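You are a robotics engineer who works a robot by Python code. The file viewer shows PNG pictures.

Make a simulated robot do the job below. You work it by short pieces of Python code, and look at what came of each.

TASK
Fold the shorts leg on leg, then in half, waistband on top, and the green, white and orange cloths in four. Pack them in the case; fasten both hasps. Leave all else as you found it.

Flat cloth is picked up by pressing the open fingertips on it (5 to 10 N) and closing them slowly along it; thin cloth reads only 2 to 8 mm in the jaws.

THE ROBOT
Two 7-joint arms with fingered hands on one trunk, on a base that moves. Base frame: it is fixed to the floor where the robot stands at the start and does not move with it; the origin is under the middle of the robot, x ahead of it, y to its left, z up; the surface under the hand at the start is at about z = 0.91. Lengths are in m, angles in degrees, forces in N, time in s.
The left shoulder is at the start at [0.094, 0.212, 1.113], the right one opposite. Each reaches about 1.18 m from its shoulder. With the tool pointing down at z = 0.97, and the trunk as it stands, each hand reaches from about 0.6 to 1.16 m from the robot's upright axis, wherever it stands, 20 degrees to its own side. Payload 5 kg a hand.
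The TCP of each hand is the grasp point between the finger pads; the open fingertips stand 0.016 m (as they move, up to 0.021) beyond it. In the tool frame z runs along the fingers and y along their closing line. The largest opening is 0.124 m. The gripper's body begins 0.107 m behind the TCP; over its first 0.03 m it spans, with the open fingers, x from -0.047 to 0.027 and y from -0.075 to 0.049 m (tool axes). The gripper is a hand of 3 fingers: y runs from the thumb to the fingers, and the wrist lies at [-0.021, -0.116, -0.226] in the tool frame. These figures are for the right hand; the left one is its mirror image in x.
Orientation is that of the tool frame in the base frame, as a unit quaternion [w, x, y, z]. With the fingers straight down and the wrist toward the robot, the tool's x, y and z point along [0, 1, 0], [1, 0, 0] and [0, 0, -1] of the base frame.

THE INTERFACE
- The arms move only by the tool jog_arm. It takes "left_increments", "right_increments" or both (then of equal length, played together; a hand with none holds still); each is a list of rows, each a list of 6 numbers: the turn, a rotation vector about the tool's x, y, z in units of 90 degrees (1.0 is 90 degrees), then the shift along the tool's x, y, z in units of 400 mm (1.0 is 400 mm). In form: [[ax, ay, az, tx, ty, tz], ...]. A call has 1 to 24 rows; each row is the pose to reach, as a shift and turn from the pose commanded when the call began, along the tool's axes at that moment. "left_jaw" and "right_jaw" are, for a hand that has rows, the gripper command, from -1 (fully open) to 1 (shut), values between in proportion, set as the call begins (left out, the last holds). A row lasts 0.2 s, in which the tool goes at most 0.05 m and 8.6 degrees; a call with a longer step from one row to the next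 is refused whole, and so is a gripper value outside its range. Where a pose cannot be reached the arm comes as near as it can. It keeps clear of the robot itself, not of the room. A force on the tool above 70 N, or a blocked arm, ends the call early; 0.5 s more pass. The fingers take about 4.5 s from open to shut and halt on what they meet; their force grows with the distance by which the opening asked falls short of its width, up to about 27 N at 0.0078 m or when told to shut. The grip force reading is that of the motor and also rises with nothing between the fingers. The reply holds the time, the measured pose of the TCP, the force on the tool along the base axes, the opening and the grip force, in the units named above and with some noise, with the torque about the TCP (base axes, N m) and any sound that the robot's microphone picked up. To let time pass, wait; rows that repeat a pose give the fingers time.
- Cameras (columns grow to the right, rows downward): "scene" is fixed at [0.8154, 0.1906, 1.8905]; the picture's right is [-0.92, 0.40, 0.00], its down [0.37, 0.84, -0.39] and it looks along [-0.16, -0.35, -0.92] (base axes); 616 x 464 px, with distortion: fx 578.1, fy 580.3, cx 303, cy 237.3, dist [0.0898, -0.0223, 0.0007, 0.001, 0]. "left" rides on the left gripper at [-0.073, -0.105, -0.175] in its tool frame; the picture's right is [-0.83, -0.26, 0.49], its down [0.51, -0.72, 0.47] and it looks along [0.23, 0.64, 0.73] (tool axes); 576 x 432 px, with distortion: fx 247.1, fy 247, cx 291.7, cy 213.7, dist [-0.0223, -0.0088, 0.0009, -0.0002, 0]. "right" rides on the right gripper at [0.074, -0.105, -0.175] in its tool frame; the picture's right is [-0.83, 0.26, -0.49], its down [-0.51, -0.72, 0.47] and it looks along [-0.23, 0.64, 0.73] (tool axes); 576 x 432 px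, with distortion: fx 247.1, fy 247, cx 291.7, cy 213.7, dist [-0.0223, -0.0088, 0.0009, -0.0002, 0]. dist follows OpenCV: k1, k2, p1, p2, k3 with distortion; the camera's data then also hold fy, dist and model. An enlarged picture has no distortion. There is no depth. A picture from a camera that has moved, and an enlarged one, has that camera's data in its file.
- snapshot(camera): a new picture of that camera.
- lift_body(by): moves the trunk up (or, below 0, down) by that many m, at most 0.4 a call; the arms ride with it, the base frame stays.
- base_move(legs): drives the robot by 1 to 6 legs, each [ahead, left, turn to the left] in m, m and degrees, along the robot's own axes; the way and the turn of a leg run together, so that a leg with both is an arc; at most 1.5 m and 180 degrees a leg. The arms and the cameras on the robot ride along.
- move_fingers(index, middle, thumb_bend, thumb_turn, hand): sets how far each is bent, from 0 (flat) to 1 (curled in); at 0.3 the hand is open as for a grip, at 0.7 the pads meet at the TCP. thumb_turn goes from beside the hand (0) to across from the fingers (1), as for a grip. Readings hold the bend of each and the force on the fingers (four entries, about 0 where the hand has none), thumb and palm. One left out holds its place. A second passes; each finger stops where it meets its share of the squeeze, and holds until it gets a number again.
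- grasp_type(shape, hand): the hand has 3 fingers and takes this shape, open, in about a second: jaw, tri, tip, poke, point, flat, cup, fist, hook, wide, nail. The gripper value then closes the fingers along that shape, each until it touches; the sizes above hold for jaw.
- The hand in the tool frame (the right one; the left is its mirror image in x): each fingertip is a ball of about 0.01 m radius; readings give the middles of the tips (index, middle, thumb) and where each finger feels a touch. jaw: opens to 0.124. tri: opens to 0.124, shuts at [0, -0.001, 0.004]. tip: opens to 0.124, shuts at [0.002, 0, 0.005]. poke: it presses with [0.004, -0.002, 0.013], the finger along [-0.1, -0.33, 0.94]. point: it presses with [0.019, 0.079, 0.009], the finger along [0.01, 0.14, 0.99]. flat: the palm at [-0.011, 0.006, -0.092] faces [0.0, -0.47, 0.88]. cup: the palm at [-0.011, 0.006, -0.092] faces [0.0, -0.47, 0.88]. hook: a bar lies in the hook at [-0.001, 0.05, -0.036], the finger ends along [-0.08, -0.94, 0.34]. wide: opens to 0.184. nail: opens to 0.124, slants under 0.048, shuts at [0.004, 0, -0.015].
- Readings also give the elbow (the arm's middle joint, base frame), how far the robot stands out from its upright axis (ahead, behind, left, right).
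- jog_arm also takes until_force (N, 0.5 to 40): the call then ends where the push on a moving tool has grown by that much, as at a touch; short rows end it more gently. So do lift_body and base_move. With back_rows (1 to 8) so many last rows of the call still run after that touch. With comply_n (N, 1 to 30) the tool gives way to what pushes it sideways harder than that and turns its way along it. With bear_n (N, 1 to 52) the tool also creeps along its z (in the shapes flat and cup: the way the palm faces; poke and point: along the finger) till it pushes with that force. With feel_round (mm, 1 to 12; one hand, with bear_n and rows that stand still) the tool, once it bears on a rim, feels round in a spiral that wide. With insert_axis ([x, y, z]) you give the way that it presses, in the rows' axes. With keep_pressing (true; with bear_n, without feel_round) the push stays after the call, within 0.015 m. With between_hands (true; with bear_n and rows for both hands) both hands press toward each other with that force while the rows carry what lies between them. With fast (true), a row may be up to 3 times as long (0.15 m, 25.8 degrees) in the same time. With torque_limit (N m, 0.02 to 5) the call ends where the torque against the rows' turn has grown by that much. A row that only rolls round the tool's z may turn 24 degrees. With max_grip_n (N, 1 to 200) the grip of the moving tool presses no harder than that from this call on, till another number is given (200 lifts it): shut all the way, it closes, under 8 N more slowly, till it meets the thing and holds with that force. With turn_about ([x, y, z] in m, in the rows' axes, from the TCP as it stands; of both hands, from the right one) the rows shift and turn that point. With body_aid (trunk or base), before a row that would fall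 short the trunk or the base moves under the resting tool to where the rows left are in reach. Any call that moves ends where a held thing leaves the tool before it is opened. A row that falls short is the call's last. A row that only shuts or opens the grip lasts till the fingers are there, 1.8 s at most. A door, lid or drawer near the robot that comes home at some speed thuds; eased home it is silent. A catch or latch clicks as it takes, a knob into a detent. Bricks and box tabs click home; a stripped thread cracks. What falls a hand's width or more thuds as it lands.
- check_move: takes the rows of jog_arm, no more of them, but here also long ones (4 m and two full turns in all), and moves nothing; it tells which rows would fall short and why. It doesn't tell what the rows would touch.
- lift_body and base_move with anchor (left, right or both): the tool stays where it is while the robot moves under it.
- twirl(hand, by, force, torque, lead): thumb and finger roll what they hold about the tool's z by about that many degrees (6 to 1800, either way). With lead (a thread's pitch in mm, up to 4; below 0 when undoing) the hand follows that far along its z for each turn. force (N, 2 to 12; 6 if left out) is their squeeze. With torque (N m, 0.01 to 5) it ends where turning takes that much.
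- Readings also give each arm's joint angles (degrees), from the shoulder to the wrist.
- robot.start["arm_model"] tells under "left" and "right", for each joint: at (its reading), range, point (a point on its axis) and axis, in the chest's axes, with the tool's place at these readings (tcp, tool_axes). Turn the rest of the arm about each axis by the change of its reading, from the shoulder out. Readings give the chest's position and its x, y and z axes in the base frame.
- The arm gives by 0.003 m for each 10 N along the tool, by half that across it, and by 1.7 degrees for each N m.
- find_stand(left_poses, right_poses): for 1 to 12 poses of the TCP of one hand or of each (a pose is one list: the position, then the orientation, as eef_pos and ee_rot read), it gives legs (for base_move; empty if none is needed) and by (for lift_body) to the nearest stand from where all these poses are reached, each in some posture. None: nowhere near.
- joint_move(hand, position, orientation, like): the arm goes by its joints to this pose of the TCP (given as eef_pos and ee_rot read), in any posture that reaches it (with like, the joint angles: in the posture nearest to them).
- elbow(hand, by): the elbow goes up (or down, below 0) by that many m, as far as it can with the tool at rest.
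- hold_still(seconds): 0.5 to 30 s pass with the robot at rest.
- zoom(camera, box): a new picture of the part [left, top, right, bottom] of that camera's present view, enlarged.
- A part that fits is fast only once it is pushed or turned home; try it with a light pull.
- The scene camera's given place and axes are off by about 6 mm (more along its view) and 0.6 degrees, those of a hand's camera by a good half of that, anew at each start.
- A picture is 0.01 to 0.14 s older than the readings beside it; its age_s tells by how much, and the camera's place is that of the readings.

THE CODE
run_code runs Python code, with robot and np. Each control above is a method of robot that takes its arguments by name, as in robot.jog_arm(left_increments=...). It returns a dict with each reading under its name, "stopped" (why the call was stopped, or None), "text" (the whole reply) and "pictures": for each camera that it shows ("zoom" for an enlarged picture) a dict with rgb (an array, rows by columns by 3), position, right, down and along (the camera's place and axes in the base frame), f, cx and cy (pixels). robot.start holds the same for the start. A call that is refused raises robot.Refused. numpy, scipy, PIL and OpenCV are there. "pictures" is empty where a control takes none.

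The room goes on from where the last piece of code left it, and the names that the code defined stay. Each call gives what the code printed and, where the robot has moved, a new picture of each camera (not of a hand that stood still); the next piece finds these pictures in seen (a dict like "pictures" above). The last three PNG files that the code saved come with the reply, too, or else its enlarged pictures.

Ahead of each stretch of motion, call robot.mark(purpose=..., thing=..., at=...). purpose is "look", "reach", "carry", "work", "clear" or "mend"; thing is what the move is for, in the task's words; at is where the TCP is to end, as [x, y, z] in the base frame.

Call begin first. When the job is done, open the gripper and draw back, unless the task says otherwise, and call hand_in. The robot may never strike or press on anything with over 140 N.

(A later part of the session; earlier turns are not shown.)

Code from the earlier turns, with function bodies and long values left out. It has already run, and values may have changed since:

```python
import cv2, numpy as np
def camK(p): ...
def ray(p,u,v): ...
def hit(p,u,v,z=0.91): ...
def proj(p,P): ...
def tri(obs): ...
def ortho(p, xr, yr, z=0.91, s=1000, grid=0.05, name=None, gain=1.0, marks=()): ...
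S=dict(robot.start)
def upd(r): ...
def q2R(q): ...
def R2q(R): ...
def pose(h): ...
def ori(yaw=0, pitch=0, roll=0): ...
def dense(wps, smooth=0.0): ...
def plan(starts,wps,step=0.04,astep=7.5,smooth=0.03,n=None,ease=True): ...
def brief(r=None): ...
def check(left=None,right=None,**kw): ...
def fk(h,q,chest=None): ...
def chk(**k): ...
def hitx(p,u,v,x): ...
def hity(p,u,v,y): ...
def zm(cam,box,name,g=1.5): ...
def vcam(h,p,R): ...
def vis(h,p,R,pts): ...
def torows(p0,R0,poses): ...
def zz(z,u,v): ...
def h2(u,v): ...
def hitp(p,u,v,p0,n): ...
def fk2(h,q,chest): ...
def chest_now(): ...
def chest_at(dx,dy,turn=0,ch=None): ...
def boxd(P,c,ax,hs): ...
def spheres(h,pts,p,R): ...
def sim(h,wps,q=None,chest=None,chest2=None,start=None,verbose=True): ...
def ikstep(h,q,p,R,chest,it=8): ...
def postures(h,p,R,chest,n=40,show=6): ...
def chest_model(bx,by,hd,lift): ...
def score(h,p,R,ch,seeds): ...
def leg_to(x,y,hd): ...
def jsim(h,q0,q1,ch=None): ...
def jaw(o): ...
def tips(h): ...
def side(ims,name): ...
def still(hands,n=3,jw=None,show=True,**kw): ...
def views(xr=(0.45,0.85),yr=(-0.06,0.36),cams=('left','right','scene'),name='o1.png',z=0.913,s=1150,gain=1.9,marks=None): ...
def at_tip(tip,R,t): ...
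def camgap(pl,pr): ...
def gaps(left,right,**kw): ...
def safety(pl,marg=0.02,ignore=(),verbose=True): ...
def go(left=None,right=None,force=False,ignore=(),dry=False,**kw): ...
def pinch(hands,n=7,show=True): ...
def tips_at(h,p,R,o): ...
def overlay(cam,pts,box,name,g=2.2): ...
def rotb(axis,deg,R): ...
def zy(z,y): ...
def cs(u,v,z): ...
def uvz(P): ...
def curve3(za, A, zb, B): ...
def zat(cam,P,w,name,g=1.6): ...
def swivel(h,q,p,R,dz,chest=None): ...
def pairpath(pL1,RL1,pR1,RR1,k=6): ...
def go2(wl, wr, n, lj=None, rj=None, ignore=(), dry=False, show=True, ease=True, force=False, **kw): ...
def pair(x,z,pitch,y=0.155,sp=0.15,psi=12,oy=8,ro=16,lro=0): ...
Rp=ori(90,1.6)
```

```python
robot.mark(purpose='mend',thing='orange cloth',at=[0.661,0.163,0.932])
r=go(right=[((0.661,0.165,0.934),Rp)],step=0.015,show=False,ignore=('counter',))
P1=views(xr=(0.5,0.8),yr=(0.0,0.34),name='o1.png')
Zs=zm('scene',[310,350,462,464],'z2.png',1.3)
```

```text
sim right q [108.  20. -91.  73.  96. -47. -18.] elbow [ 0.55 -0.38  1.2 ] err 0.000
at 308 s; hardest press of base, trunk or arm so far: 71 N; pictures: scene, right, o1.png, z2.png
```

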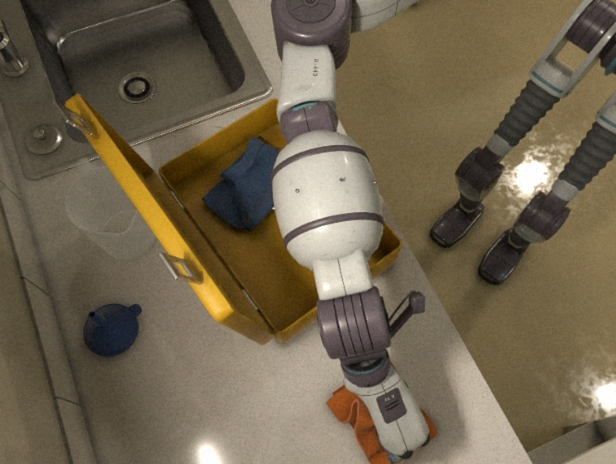

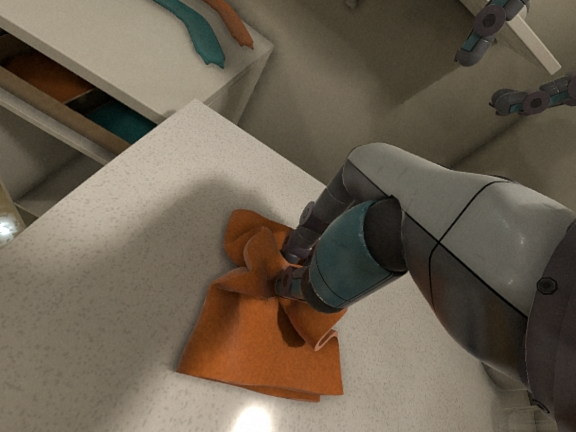

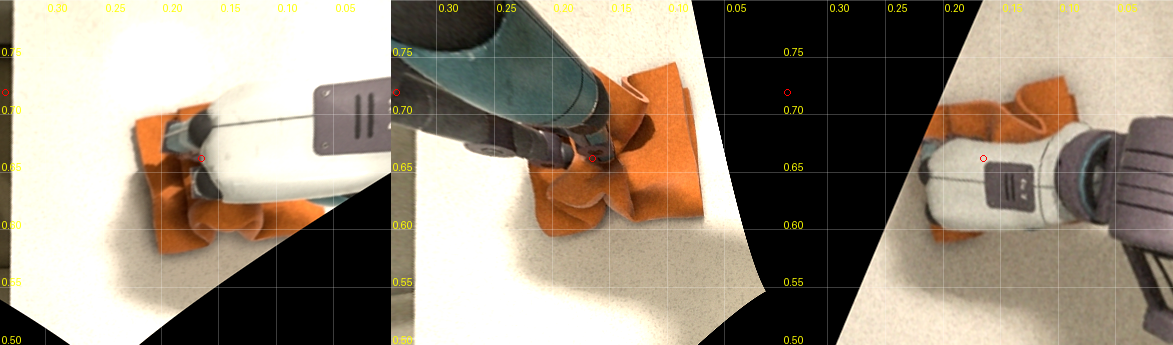

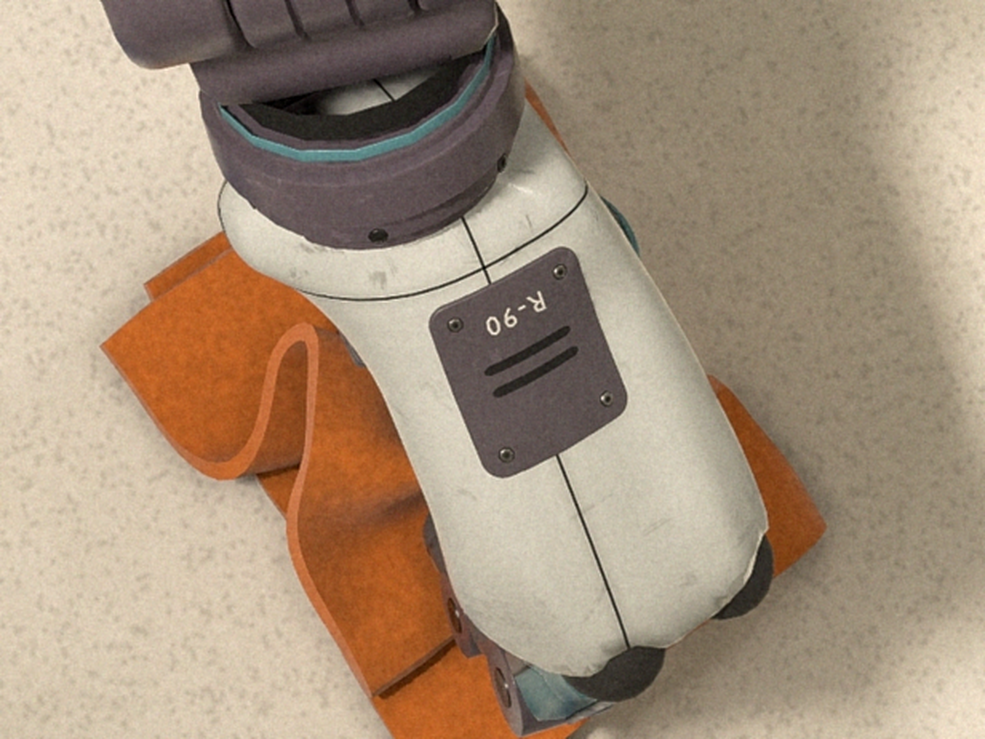

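```python
def pairx(y,z,pitch,xn=0.465,sp=0.2,lyaw=75,ryaw=90,lro=0,rro=0):
    return (np.array([xn,y,z]),ori(lyaw,pitch,lro)),(np.array([xn+sp,y,z]),ori(ryaw,pitch,rro))
pre=[((0.68,0.26,0.97),ori(0,2)),((0.62,0.24,1.15),ori(20,10))]
for ly,lro in ((75,0),(60,0),(75,-15)):
    W=[pairx(y,z,p,lyaw=ly,lro=lro) for y,z,p in ((0.20,1.15,15),(0.11,1.0,12),(0.14,1.02,0),(0.2,0.94,-10))]
    sim('left',pre+[w[0] for w in W]);print([round(camgap(*w),3) for w in W])
sim('right',[((0.70,0.08,0.97),ori(10,2)),((0.68,0.08,1.15),ori(30,10))]+[w[1] for w in W]);
```

```text
left [0.68 0.26 0.97] q [ 122.   41. -108.   82.   81.  -40.   24.] elbow [0.13 0.36 1.29] err 0.000
    left [0.62 0.24 1.15] q [ 132.   49. -102.  103.   62.  -60.   60.] elbow [0.06 0.39 1.35] err 0.000
    left [0.465 0.2   1.15 ] q [ 138.   43. -106.  121.   61. -112.  121.] elbow [0.1  0.36 1.4 ] err 0.000
    left [0.465 0.11  1.   ] q [ 130.   31. -115.  123.   61. -107.  140.] elbow [0.19 0.32 1.36] err 0.000
    left [0.465 0.14  1.02 ] q [ 132.   40. -112.  120.   68.  -98.  130.] elbow [0.13 0.35 1.36] err 0.000
    left [0.465 0.2   0.94 ] q [ 125.   47. -112.  114.   66.  -87.  120.] elbow [0.08 0.39 1.3 ] err 0.000
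   clear {'shelf': (0.068, 'elbow'), 'counter': (0.073, 'fing')}
[0.037, 0.035, 0.026, 0.018]
    left [0.68 0.26 0.97] q [ 122.   41. -108.   82.   81.  -40.   24.] elbow [0.13 0.36 1.29] err 0.000
    left [0.62 0.24 1.15] q [ 132.   49. -102.  103.   62.  -60.   60.] elbow [0.06 0.39 1.35] err 0.000
    left [0.465 0.2   1.15 ] q [ 134.   49. -101.  126.   53. -104.  107.] elbow [0.06 0.39 1.36] err 0.000
    left [0.465 0.11  1.   ] q [ 125.   38. -109.  128.   48. -104.  125.] elbow [0.15 0.35 1.31] err 0.000
    left [0.465 0.14  1.02 ] q [ 126.   45. -104.  124.   59.  -96.  114.] elbow [0.1  0.38 1.32] err 0.000
    left [0.465 0.2   0.94 ] q [ 119.   51. -105.  116.   60.  -84.  105.] elbow [0.06 0.4  1.27] err 0.000
   clear {'shelf': (0.049, 'elbow'), 'counter': (0.072, 'fing')}
[0.082, 0.079, 0.062, 0.047]
    left [0.68 0.26 0.97] q [ 122.   41. -108.   82.   81.  -40.   24.] elbow [0.13 0.36 1.29] err 0.000
    left [0.62 0.24 1.15] q [ 132.   49. -102.  103.   62.  -60.   60.] elbow [0.06 0.39 1.35] err 0.000
    left [0.465 0.2   1.15 ] q [ 131.   50.  -98.  129.   49. -107.  125.] elbow [0.05 0.39 1.34] err 0.000
    left [0.465 0.11  1.   ] q [ 122.   39. -108.  130.   44. -107.  144.] elbow [0.15 0.36 1.29] err 0.000
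    left [0.465 0.14  1.02 ] q [ 123.   48. -103.  128.   53.  -96.  136.] elbow [0.08 0.39 1.3 ] err 0.000
    left [0.465 0.2   0.94 ] q [ 116.   56. -103.  121.   53.  -82.  128.] elbow [0.02 0.41 1.25] err 0.000
   clear {'shelf': (0.036, 'elbow'), 'counter': (0.073, 'fing')}
[0.085, 0.083, 0.073, 0.064]
    right [0.7  0.08 0.97] q [114.  23. -97.  90.  50. -79.  87.] elbow [ 0.55 -0.4   1.25] err 0.000
    right [0.68 0.08 1.15] q [124.  30. -90.  99.  55. -73.  69.] elbow [ 0.55 -0.46  1.32] err 0.000
    right [0.665 0.2   1.15 ] q [113.  21. -76.  74.  98. -52. -17.] elbow [ 0.55 -0.38  1.25] err 0.000
    right [0.665 0.11  1.   ] q [103.  31. -79.  84.  94. -47. -20.] elbow [ 0.54 -0.47  1.17] err 0.000
    right [0.665 0.14  1.02 ] q [109.  23. -82.  76.  93. -58. -16.] elbow [ 0.55 -0.4   1.22] err 0.000
    right [0.665 0.2   0.94 ] q [108.   9. -86.  58.  91. -63. -19.] elbow [ 0.52 -0.29  1.2 ] err 0.000
   clear {'counter': (0.072, 'fing'), 'case': (0.089, 'thumb'), 'lid': (0.058, 'wrist')}
at 308 s; hardest press of base, trunk or arm so far: 71 N; pictures: none, as the robot has not moved
```

```python
r=still(['right'],n=3,jw=jaw(0.085),bear_n=2,show=False)
print(S['right_opening'],S['right_ft_force'])
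r=go(right=[((0.661,0.16,0.975),Rp),((0.68,0.10,1.0),ori(35,2))],show=False)
P1=views(xr=(0.5,0.8),yr=(0.0,0.34),name='o1.png')
Zs=zm('scene',[310,350,462,464],'z2.png',1.3);Zr=zat('right',(0.66,0.16,0.92),260,'z1.png')
```

```text
0.0492 [0.0, 1.2, 2.1]
 sim right q [118.  27. -98.  93.  57. -63.  66.] elbow [ 0.55 -0.43  1.27] err 0.000 
Traceback (most recent call last):
  File "code142", line 3, in <module>
    r=go(right=[((0.661,0.16,0.975),Rp),((0.68,0.10,1.0),ori(35,2))],show=False)
  File "code44", line 31, in go
    if r['stopped'] and 'until_force' not in kw and 'torque_limit' not in kw: raise RuntimeError(r['stopped'])
                                                                              ^^^^^^^^^^^^^^^^^^^^^^^^^^^^^^^^
RuntimeError: stopped in row 4 (right hand): the held thing left the tool; the commanded pose is now the measured one
at 312 s; hardest press of base, trunk or arm so far: 71 N; pictures: scene, right
```

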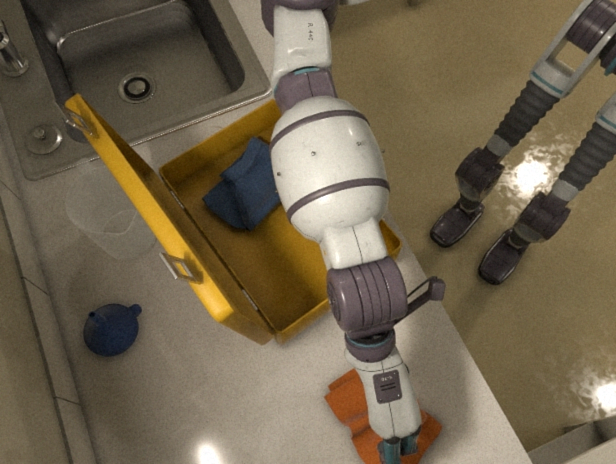

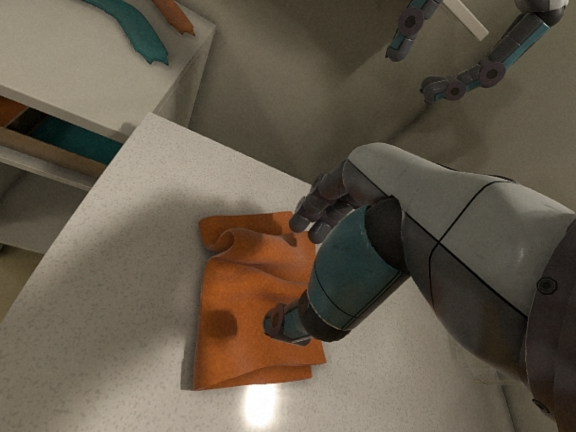

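```python
print(pose('right')[0],S['right_opening'])
P1=views(xr=(0.5,0.8),yr=(0.0,0.34),name='o1.png')
Zs=zm('scene',[310,350,462,464],'z2.png',1.3);Zl=zm('left',[370,200,576,380],'z3.png',1.3)
```

```text
[0.6662 0.1453 0.9792] 0.0744
at 312 s; hardest press of base, trunk or arm so far: 71 N; pictures: o1.png, z2.png, z3.png
```

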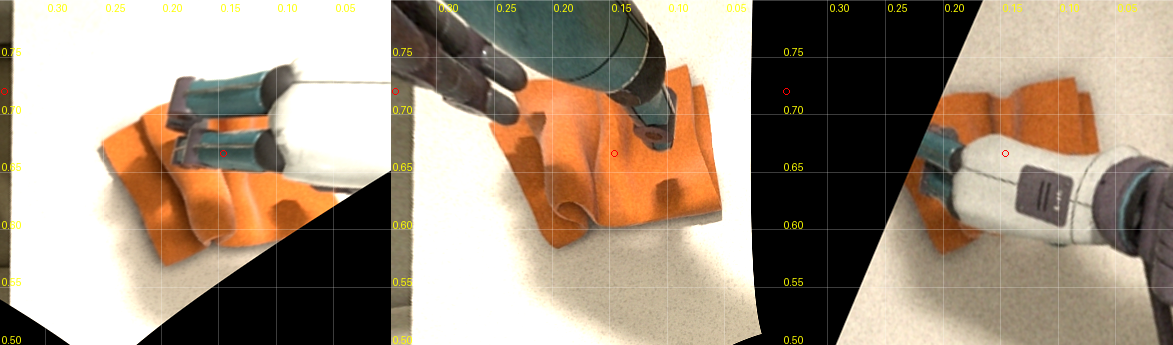

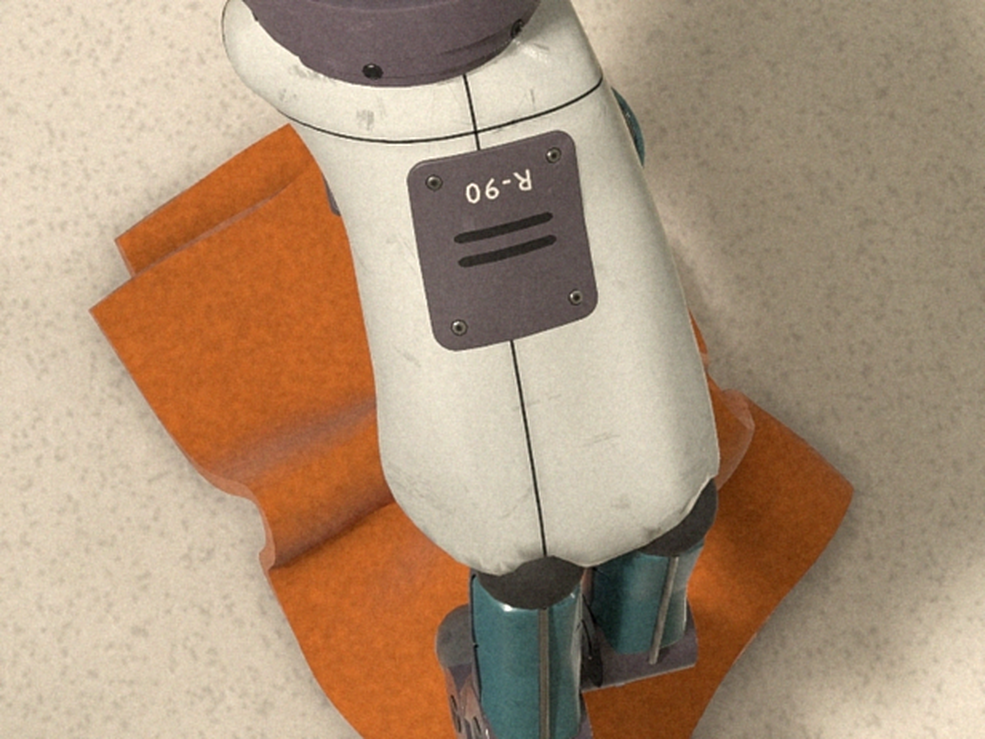

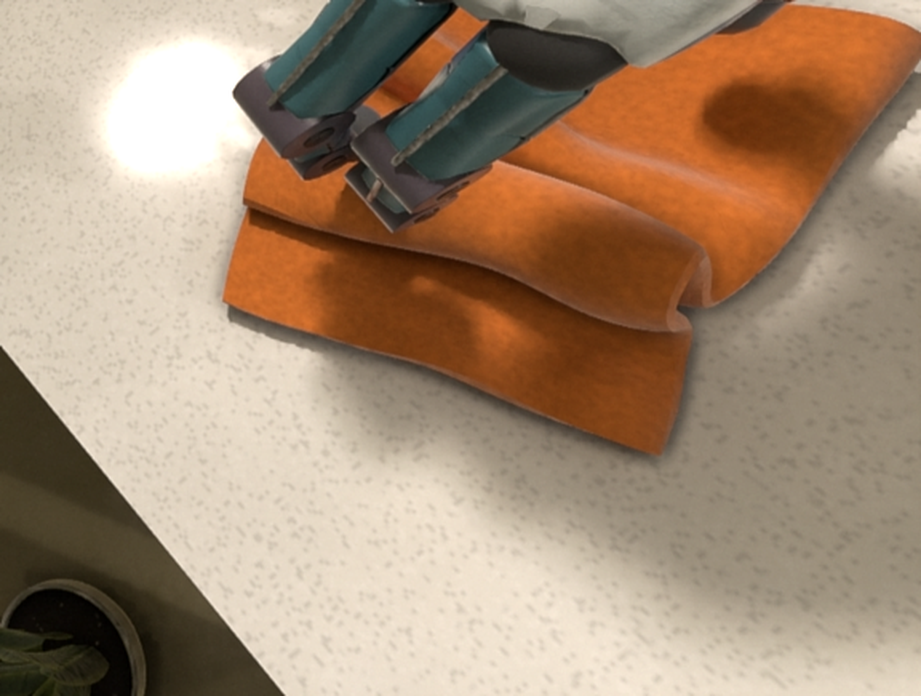

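```python
for nm,(u,v) in dict(nearL=(660,455),farL=(225,300),crestN=(688,332),crestF=(245,207)).items():print(nm,hit(*zz(Zl,u,v),0.919 if 'crest' not in nm else 0.925).round(3))
for nm,(u,v) in dict(nearL=(853,488),farR=(90,312),farR2=(117,241),ridge=(240,490)).items():print(nm,hit(*zz(Zs,u,v),0.919).round(3))
```

```text
nearL [0.569 0.197 0.919]
farL [0.675 0.252 0.919]
crestN [0.586 0.165 0.925]
crestF [0.693 0.221 0.925]
nearL [0.579 0.201 0.919]
farR [0.733 0.088 0.919]
farR2 [0.72  0.075 0.919]
ridge [0.717 0.141 0.919]
at 312 s; hardest press of base, trunk or arm so far: 71 N; pictures: none, as the robot has not moved
```

```python
oL=0.0375;oR=0.04
def th(h,xy,R,o,z=0.927):return at_tip((xy[0],xy[1],z),R,(0,-(o/2+0.01),0.0035))
L0=np.array([0.622,0.210]);R0=np.array([0.662,0.113])
path=[(L0,R0,-40,70),(np.array([0.64,0.272]),np.array([0.655,0.088]),-40,70)]
ctr0=(path[1][0]+path[1][1])/2;a0=np.arctan2(*(path[1][0]-path[1][1])[::-1]);ctr1=np.array([0.49+0.0925,0.15])
for s in (0.25,0.5,0.75,1):
    c_=ctr0*(1-s)+ctr1*s;a=a0*(1-s);v=0.0925*np.array([np.cos(a),np.sin(a)])
    path.append((c_+v,c_-v,-40-10*s,70+10*s))
Wp=[(th('left',l,ori(yl,16),oL,0.93),th('right',r_,ori(yr,18),oR,0.927)) for l,r_,yl,yr in path]
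for p,w in zip(path,Wp):print(p[0].round(3),p[1].round(3),round(camgap(*w),3),np.round(tips_at('left',*w[0],oL)[0],3),np.round(tips_at('right',*w[1],oR)[0],3))
sim('left',[w[0] for w in Wp]);sim('right',[w[1] for w in Wp]);
```

```text
[0.622 0.21 ] [0.662 0.113] 0.0 [0.66  0.168 0.944] [0.674 0.17  0.944]
[0.64  0.272] [0.655 0.088] 0.081 [0.678 0.23  0.944] [0.667 0.145 0.944]
[0.661 0.26 ] [0.601 0.085] 0.09 [0.697 0.216 0.944] [0.611 0.142 0.944]
[0.678 0.233] [0.552 0.097] 0.103 [0.711 0.188 0.944] [0.559 0.155 0.944]
[0.683 0.195] [0.514 0.12 ] 0.058 [0.715 0.148 0.944] [0.519 0.178 0.944]
[0.675 0.15 ] [0.49 0.15] 0.021 [0.705 0.102 0.944] [0.492 0.208 0.944]
    left [0.642 0.193 0.941] q [102.  46. -85.  83. 116. -40. -46.] elbow [0.09 0.38 1.18] err 0.000
    left [0.66  0.255 0.941] q [ 99.  44. -80.  72. 120. -47. -55.] elbow [0.1  0.37 1.17] err 0.000
    left [0.681 0.242 0.941] q [ 99.  41. -79.  68. 121. -50. -58.] elbow [0.13 0.36 1.16] err 0.000
    left [0.697 0.214 0.941] q [ 99.  38. -78.  66. 120. -51. -58.] elbow [0.15 0.35 1.16] err 0.000
    left [0.701 0.175 0.941] q [ 99.  36. -77.  68. 119. -51. -57.] elbow [0.16 0.34 1.15] err 0.000
    left [0.692 0.13  0.941] q [ 98.  36. -78.  73. 116. -49. -54.] elbow [0.16 0.34 1.15] err 0.000
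   clear {'shelf': (0.049, 'fore1'), 'counter': (0.061, 'thumb')}
    right [0.671 0.139 0.94 ] q [107.  31. -95.  90.  58. -29.  30.] elbow [ 0.55 -0.47  1.2 ] err 0.000
    right [0.664 0.114 0.94 ] q [106.  34. -95.  94.  57. -29.  31.] elbow [ 0.55 -0.49  1.19] err 0.000
    right [0.609 0.111 0.94 ] q [105.  36. -93. 101.  51. -32.  35.] elbow [ 0.54 -0.5   1.18] err 0.000
    right [0.559 0.124 0.94 ] q [103.  34. -92. 105.  47. -35.  38.] elbow [ 0.54 -0.5   1.17] err 0.000
    right [0.52  0.147 0.94 ] q [102.  31. -91. 107.  45. -37.  39.] elbow [ 0.54 -0.47  1.16] err 0.000
    right [0.495 0.177 0.94 ] q [102.  28. -91. 105.  46. -37.  38.] elbow [ 0.54 -0.44  1.16] err 0.000
   clear {'counter': (0.057, 'thumb'), 'case': (0.054, 'hand0'), 'lid': (0.086, 'wrist')}
at 312 s; hardest press of base, trunk or arm so far: 71 N; pictures: none, as the robot has not moved
```

```python
oL=oR=0.022
def mk(yl0,yl1,yr0,yr1,pl0,pl1,pr):
    out=[]
    for i,(l,r_,_,_) in enumerate(path):
        s=max(0,i-1)/4
        out.append((th('left',l,ori(yl0+(yl1-yl0)*s,pl0+(pl1-pl0)*s,-8),oL,0.93),th('right',r_,ori(yr0+(yr1-yr0)*s,pr,8),oR,0.927)))
    return out
for a in ((-30,-65,45,75,28,22,25),(-35,-70,45,80,28,22,25),(-40,-70,40,70,28,22,25)):
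    Wp=mk(*a);print(a,[round(camgap(*w),3) for w in Wp],np.round(tips_at('left',*Wp[0][0],oL),3).tolist(),np.round(tips_at('right',*Wp[0][1],oR),3).tolist())
Wp=mk(-35,-70,45,80,28,22,25)
sim('left',[w[0] for w in Wp]);sim('right',[w[1] for w in Wp]);
```

```text
(-30, -65, 45, 75, 28, 22, 25) [0.036, 0.114, 0.113, 0.118, 0.125, 0.088] [[0.65, 0.184, 0.949], [0.663, 0.203, 0.947], [0.622, 0.21, 0.93]] [[0.683, 0.146, 0.944], [0.7, 0.131, 0.942], [0.662, 0.113, 0.927]]
(-35, -70, 45, 80, 28, 22, 25) [0.035, 0.113, 0.112, 0.117, 0.124, 0.1] [[0.648, 0.182, 0.949], [0.662, 0.2, 0.947], [0.622, 0.21, 0.93]] [[0.683, 0.146, 0.944], [0.7, 0.131, 0.942], [0.662, 0.113, 0.927]]
(-40, -70, 40, 70, 28, 22, 25) [0.036, 0.113, 0.112, 0.115, 0.125, 0.101] [[0.645, 0.18, 0.949], [0.661, 0.196, 0.947], [0.622, 0.21, 0.93]] [[0.686, 0.144, 0.944], [0.702, 0.127, 0.942], [0.662, 0.113, 0.927]]
    left [0.636 0.201 0.943] q [ 91.  48. -73.  81. 130. -39. -57.] elbow [0.06 0.38 1.13] err 0.000
    left [0.654 0.263 0.943] q [ 90.  45. -68.  69. 132. -48. -63.] elbow [0.08 0.37 1.12] err 0.000
    left [0.674 0.248 0.942] q [ 92.  38. -67.  59. 131. -60. -69.] elbow [0.13 0.34 1.12] err 0.000
    left [0.689 0.219 0.942] q [ 95.  32. -67.  51. 130. -69. -73.] elbow [0.18 0.31 1.12] err 0.000
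    left [0.692 0.179 0.942] q [ 96.  27. -67.  47. 129. -77. -76.] elbow [0.21 0.29 1.13] err 0.000
    left [0.682 0.133 0.941] q [ 96.  24. -67.  48. 127. -81. -78.] elbow [0.23 0.27 1.13] err 0.000
   clear {'shelf': (0.04, 'fore1'), 'counter': (0.048, 'thumb')}
    right [0.675 0.125 0.939] q [ 95.  33. -84.  99.  22. -43.  70.] elbow [ 0.53 -0.49  1.12] err 0.000
    right [0.668 0.1   0.939] q [ 95.  36. -84. 102.  21. -43.  70.] elbow [ 0.53 -0.52  1.12] err 0.000
    right [0.612 0.099 0.939] q [ 95.  38. -86. 107.  24. -39.  66.] elbow [ 0.53 -0.53  1.13] err 0.000
    right [0.561 0.112 0.939] q [ 97.  38. -89. 109.  28. -34.  61.] elbow [ 0.53 -0.53  1.14] err 0.000
    right [0.52  0.137 0.939] q [100.  35. -93. 109.  34. -28.  55.] elbow [ 0.54 -0.51  1.15] err 0.000
    right [0.494 0.167 0.939] q [ 106.   31. -100.  105.   44.  -20.   47.] elbow [ 0.55 -0.47  1.19] err 0.000
   clear {'counter': (0.048, 'thumb'), 'case': (0.022, 'fore1'), 'lid': (0.09, 'wrist')}
at 312 s; hardest press of base, trunk or arm so far: 71 N; pictures: none, as the robot has not moved
```

```python
Wp=mk(-35,-65,45,78,26,22,23)
up=lambda w,dz:(w[0]+[0,0,dz],w[1])
robot.mark(purpose='mend',thing='orange cloth',at=[float(x) for x in Wp[0][0][0]])
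r=go2([((0.66,0.27,1.02),ori(-28,15,-5)),up(Wp[0][0],0.018)],[((0.675,0.115,0.985),ori(52,14,5)),up(Wp[0][1],0.016)],10,lj=jaw(oL),rj=jaw(oR),ignore=('counter',))
Zl=zm('left',[220,210,400,345],'z1.png',1.7);Zr=zm('right',[190,210,370,345],'z2.png',1.7)
for h,Z_ in(('left',Zl),('right',Zr)):
    t=tips(h)[2].copy();t[2]=0.918;print(h,t.round(3),np.ravel(proj(Z_,t))*1.6)
```

```text
sim left q [ 94.  48. -75.  82. 128. -40. -53.] elbow [0.06 0.38 1.14] err 0.000 
 sim right q [100.  33. -88.  99.  26. -44.  70.] elbow [ 0.54 -0.49  1.15] err 0.000 
 spacing 0.085..0.230 rows needed 7.0
t 314.1 stopped: None
  left [0.6363 0.2005 0.9606] y [ 0.74 -0.51  0.44] z [ 0.28 -0.36 -0.89] F [0.3, 0.3, 0.6] open 0.0228 grip 0.1 ff [0.1, 0.1, 0.1, 0.0, 0.1, 0.0] j [96.8, 48.9, -79.9, 81.8, 131.6, -38.1, -55.0]
  right [0.6746 0.1252 0.9552] y [0.65 0.65 0.39] z [ 0.17  0.37 -0.91] F [0.1, 0.4, -0.2] open 0.021 grip 0.0 ff [0.0, 0.0, 0.0, 0.0, 0.1, 0.0] j [101.8, 33.3, -89.9, 98.7, 26.6, -42.8, 71.7]
  | left joints allow a turn about the tool's z of: [130.0, -20.0]
  | right joints allow a turn about the tool's z of: [140.0, -350.0]
  | hardest press of base, trunk or arm so far: 71 N
  | stops so far: 2
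left [0.621 0.211 0.918] [471.3911 531.4803]
right [0.661 0.112 0.918] [430.4298 494.432 ]
at 314 s; hardest press of base, trunk or arm so far: 71 N; pictures: scene, right, left, z1.png, z2.png
```

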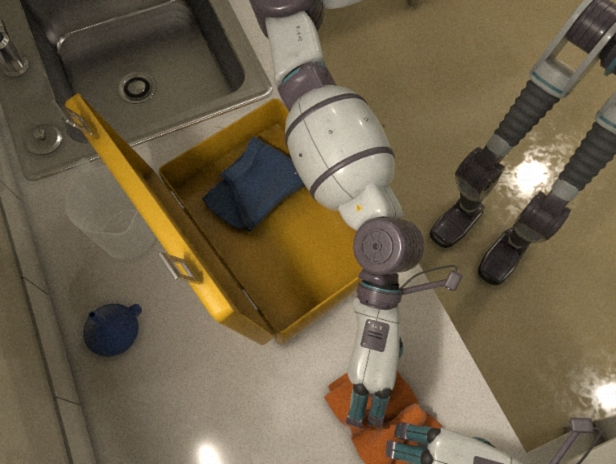

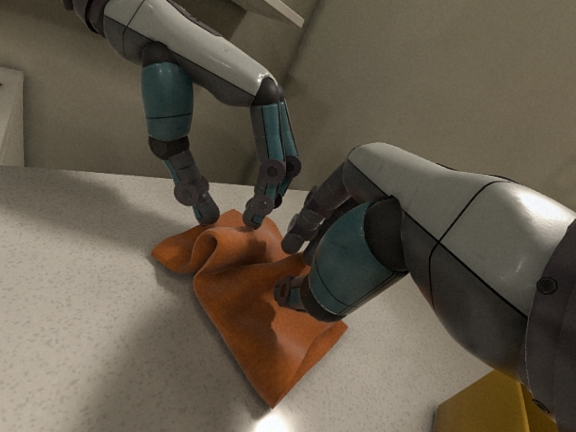

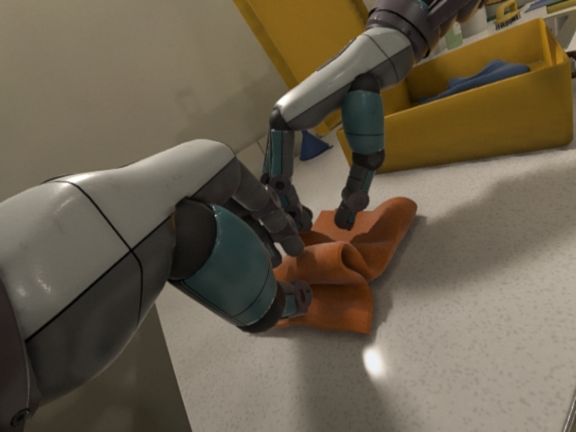

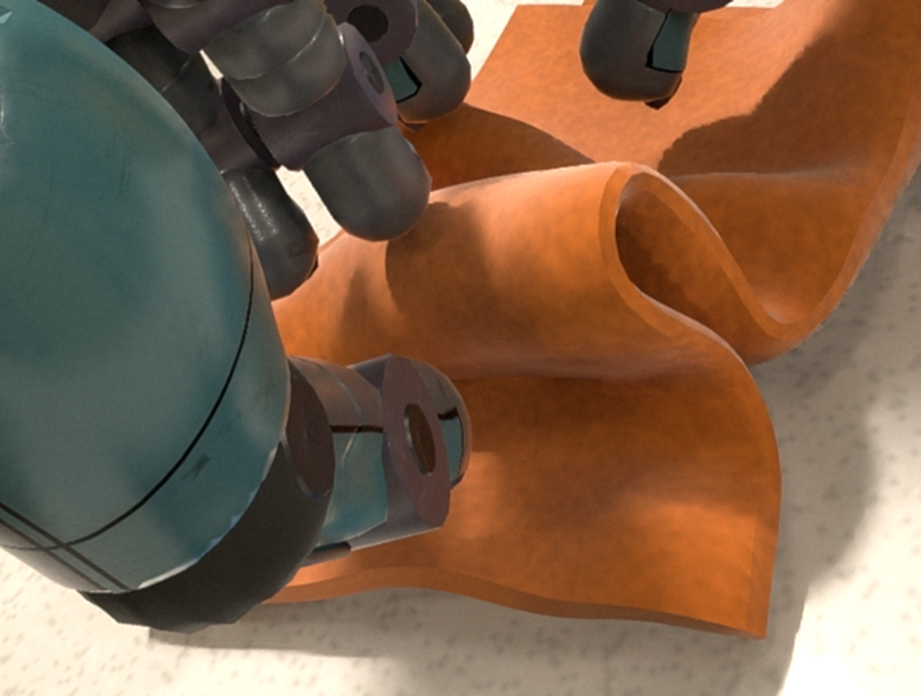

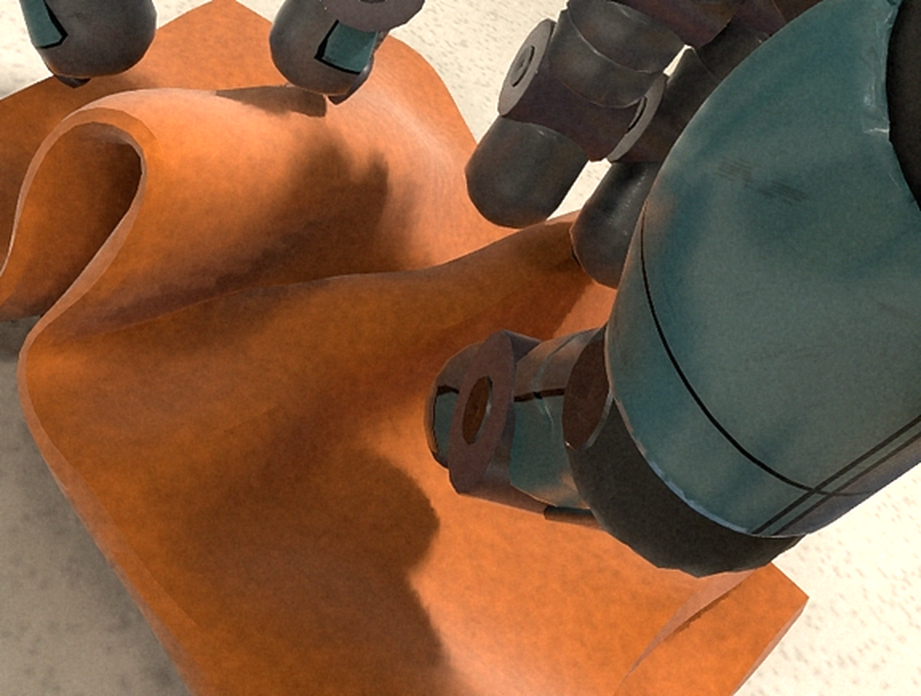

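```python
r=go2([Wp[0][0]],[Wp[0][1]],3,ignore=('counter',),show=False)
r=still(['left','right'],3,bear_n=3)
zl,zr=pose('left')[0][2],pose('right')[0][2]
atz=lambda w,z:(np.r_[w[0][:2],z],w[1])
r=go2([atz(Wp[1][0],zl)],[atz(Wp[1][1],zr)],8,ignore=('counter',),bear_n=3)
P1=views(xr=(0.5,0.8),yr=(0.0,0.34),name='o1.png')
```

```text
sim left q [ 94.  48. -77.  81. 130. -39. -56.] elbow [0.06 0.38 1.14] err 0.000 
 sim right q [100.  33. -89.  98.  25. -42.  72.] elbow [ 0.54 -0.49  1.15] err 0.000 
 spacing 0.084..0.085 rows needed 1.5
t 316.9 stopped: None
  left [0.6364 0.1991 0.9414] y [ 0.73 -0.52  0.44] z [ 0.27 -0.37 -0.89] F [0.2, -0.1, 1.9] open 0.0243 grip 0.1 ff [0.0, 0.0, 0.0, 0.0, 0.0, 0.0] j [94.8, 48.1, -78.6, 80.3, 132.2, -38.9, -56.9]
  right [0.675  0.1253 0.9379] y [0.66 0.65 0.39] z [ 0.17  0.37 -0.91] F [0.3, 0.1, 2.8] open 0.0216 grip 0.1 ff [0.0, 0.0, 0.0, 0.1, 0.0, 0.0] j [100.7, 32.9, -90.2, 98.0, 24.6, -42.6, 72.9]
  | left joints allow a turn about the tool's z of: [130.0, -20.0]
  | right joints allow a turn about the tool's z of: [140.0, -340.0]
  | hardest press of base, trunk or arm so far: 71 N
  | stops so far: 2
 sim left q [ 92.  45. -70.  69. 130. -48. -61.] elbow [0.08 0.37 1.13] err 0.000 
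 sim right q [ 99.  36. -88. 101.  24. -43.  72.] elbow [ 0.53 -0.51  1.15] err 0.000 
 spacing 0.088..0.163 rows needed 2.6
t 319.0 stopped: None
  left [0.6565 0.259  0.9345] y [ 0.74 -0.51  0.44] z [ 0.28 -0.36 -0.89] F [0.8, -1.2, 5.0] open 0.0171 grip 0.1 ff [0.0, 0.0, 0.0, 0.1, 0.1, 0.0] j [93.3, 44.9, -74.2, 68.8, 134.1, -46.3, -63.3]
  right [0.6685 0.1032 0.9366] y [0.65 0.65 0.39] z [ 0.18  0.37 -0.91] F [0.2, 2.6, 8.2] open 0.021 grip 0.0 ff [0.0, 0.0, 0.1, 0.0, 0.0, 0.0] j [99.8, 35.6, -89.8, 100.9, 23.6, -42.5, 72.7]
  | left joints allow a turn about the tool's z of: [90.0, -30.0]
  | right joints allow a turn about the tool's z of: [140.0, -340.0]
  | hardest press of base, trunk or arm so far: 71 N
  | stops so far: 2
at 319 s; hardest press of base, trunk or arm so far: 71 N; pictures: scene, right, left, o1.png
```

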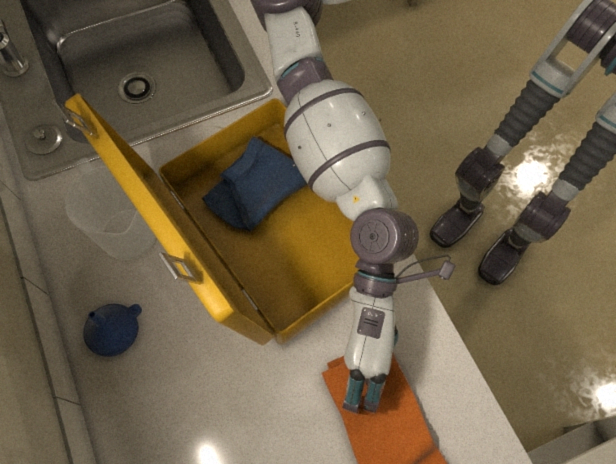

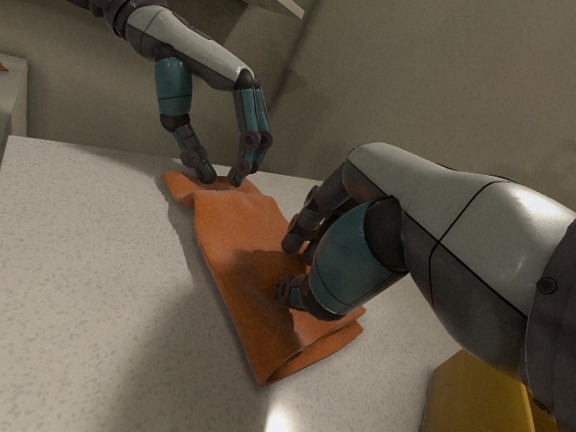

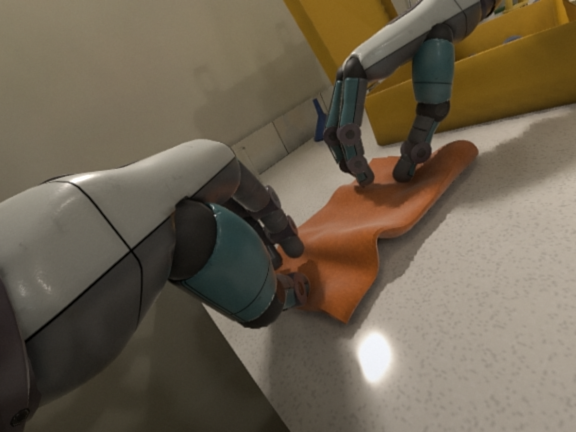

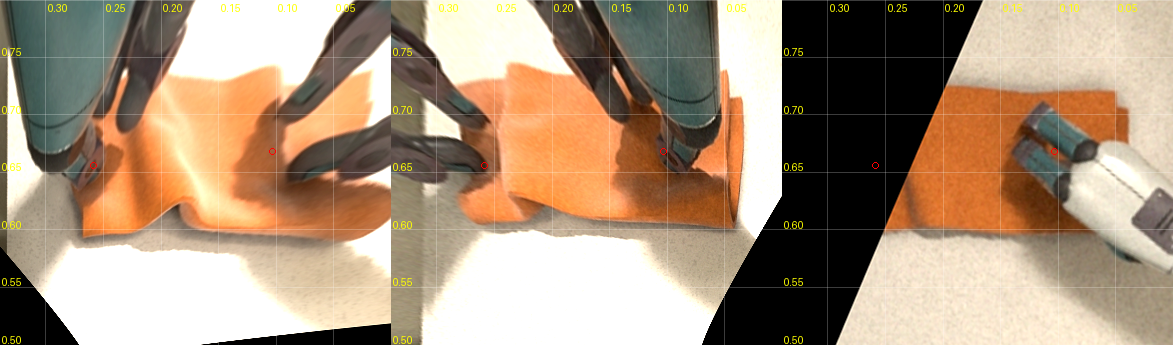

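```python
tl,tr=tips('left')[2],tips('right')[2];print(tl,tr)
ctr0=(tl+tr)[:2]/2;a0=np.arctan2(*(tl-tr)[:2][::-1]);ctr1=np.array([0.490+0.096,0.15]);l0=np.linalg.norm((tl-tr)[:2])
zl,zr=pose('left')[0][2]+0.001,pose('right')[0][2]+0.001
wl=[];wr=[]
for s in np.linspace(0,1,7)[1:]:
    c_=ctr0*(1-s)+ctr1*s;a=a0*(1-s);v=(l0+(0.192-l0)*min(1,s*2))/2*np.array([np.cos(a),np.sin(a)])
    wl.append(atz(th('left',c_+v,ori(-35-30*s,26,-8),0.019),zl));wr.append(atz(th('right',c_-v,ori(45+33*s,23,8),0.021),zr))
robot.mark(purpose='work',thing='orange cloth',at=[float(x) for x in wr[-1][0]])
r=go2(wl,wr,18,ignore=('counter',),bear_n=3)
P1=views(xr=(0.40,0.75),yr=(0.0,0.32),name='o1.png')
```

```text
[0.6457 0.2648 0.9268] [0.6563 0.0911 0.9244]
 sim left q [ 93.  25. -62.  49. 126. -78. -77.] elbow [0.21 0.27 1.1 ] err 0.000 
 sim right q [ 107.   30. -100.  105.   43.  -22.   50.] elbow [ 0.55 -0.46  1.19] err 0.000 
 spacing 0.155..0.198 rows needed 6.1
t 323.2 stopped: None
  left [0.6882 0.1367 0.9344] y [ 0.38 -0.82  0.43] z [ 0.05 -0.45 -0.89] F [0.6, 0.3, 0.3] open 0.0231 grip 0.2 ff [0.0, 0.0, 0.0, 0.0, 0.1, 0.0] j [95.8, 26.2, -70.6, 49.5, 133.3, -75.3, -78.4]
  right [0.4945 0.1624 0.9414] y [0.19 0.9  0.39] z [-0.06  0.41 -0.91] F [-0.4, -0.3, -0.5] open 0.0234 grip 0.1 ff [0.0, 0.0, 0.1, 0.0, 0.1, 0.0] j [108.2, 31.0, -101.0, 105.8, 42.8, -22.2, 50.9]
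  | left joints allow a turn about the tool's z of: [30.0, -230.0]
  | right joints allow a turn about the tool's z of: [150.0, -320.0]
  | hardest press of base, trunk or arm so far: 71 N
  | stops so far: 2
at 323 s; hardest press of base, trunk or arm so far: 71 N; pictures: scene, right, left, o1.png
```

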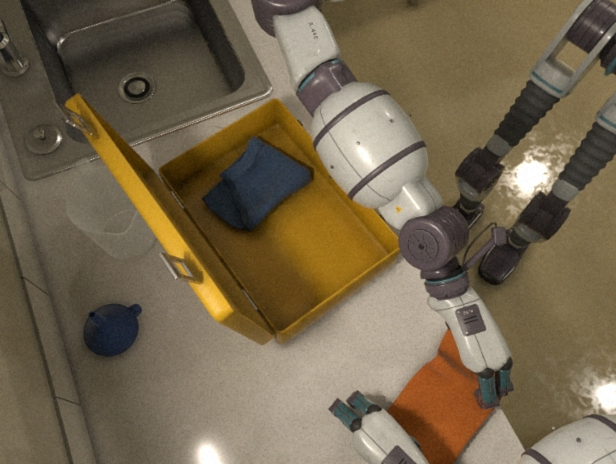

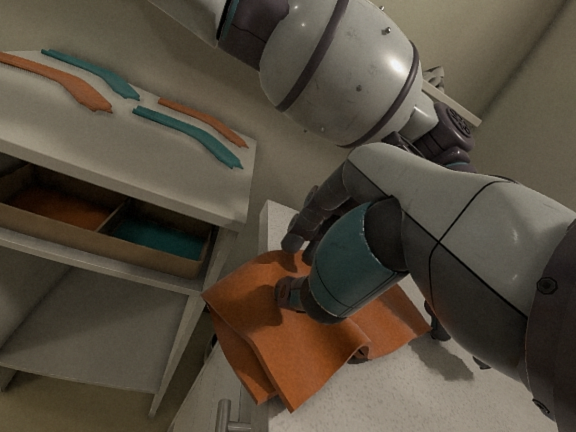

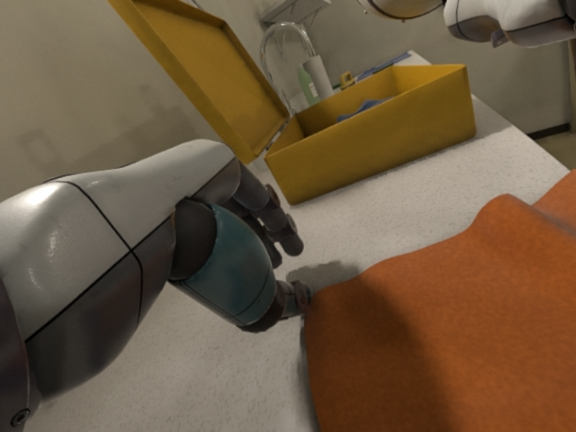

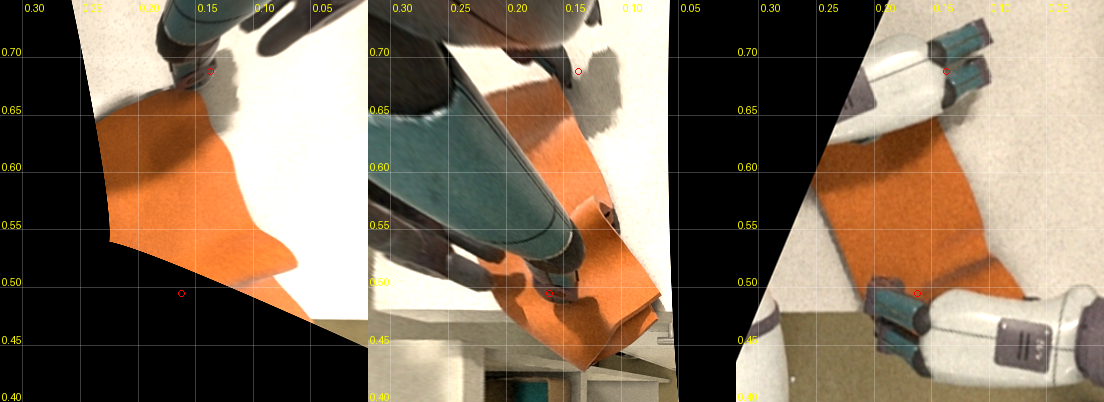

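```python
pl_,Rl_=pose('left');pr_,Rr_=pose('right')
robot.mark(purpose='clear',thing='orange cloth',at=[0.60,0.25,1.03])
r=go2([(pl_+[0.004,0,0.04],Rl_),((0.64,0.23,1.03),ori(-35,20))],[(pr_+[0,0,0.04],Rr_),((0.53,0.03,1.04),ori(65,10,8))],8,show=False)
P1=views(xr=(0.40,0.75),yr=(0.0,0.32),name='o1.png')
Zs=zm('scene',[370,320,562,464],'z2.png',1.3);Zr=zat('right',(0.53,0.15,0.92),300,'z1.png')
```

```text
sim left q [100.  50. -73.  85. 111. -44. -38.] elbow [0.06 0.39 1.18] err 0.000 
 sim right q [ 123.   43. -102.  118.   64.  -40.   49.] elbow [ 0.53 -0.57  1.3 ] err 0.000 
 spacing 0.175..0.228 rows needed 6.6
at 326 s; hardest press of base, trunk or arm so far: 71 N; pictures: scene, right, left, o1.png, z2.png, z1.png
```

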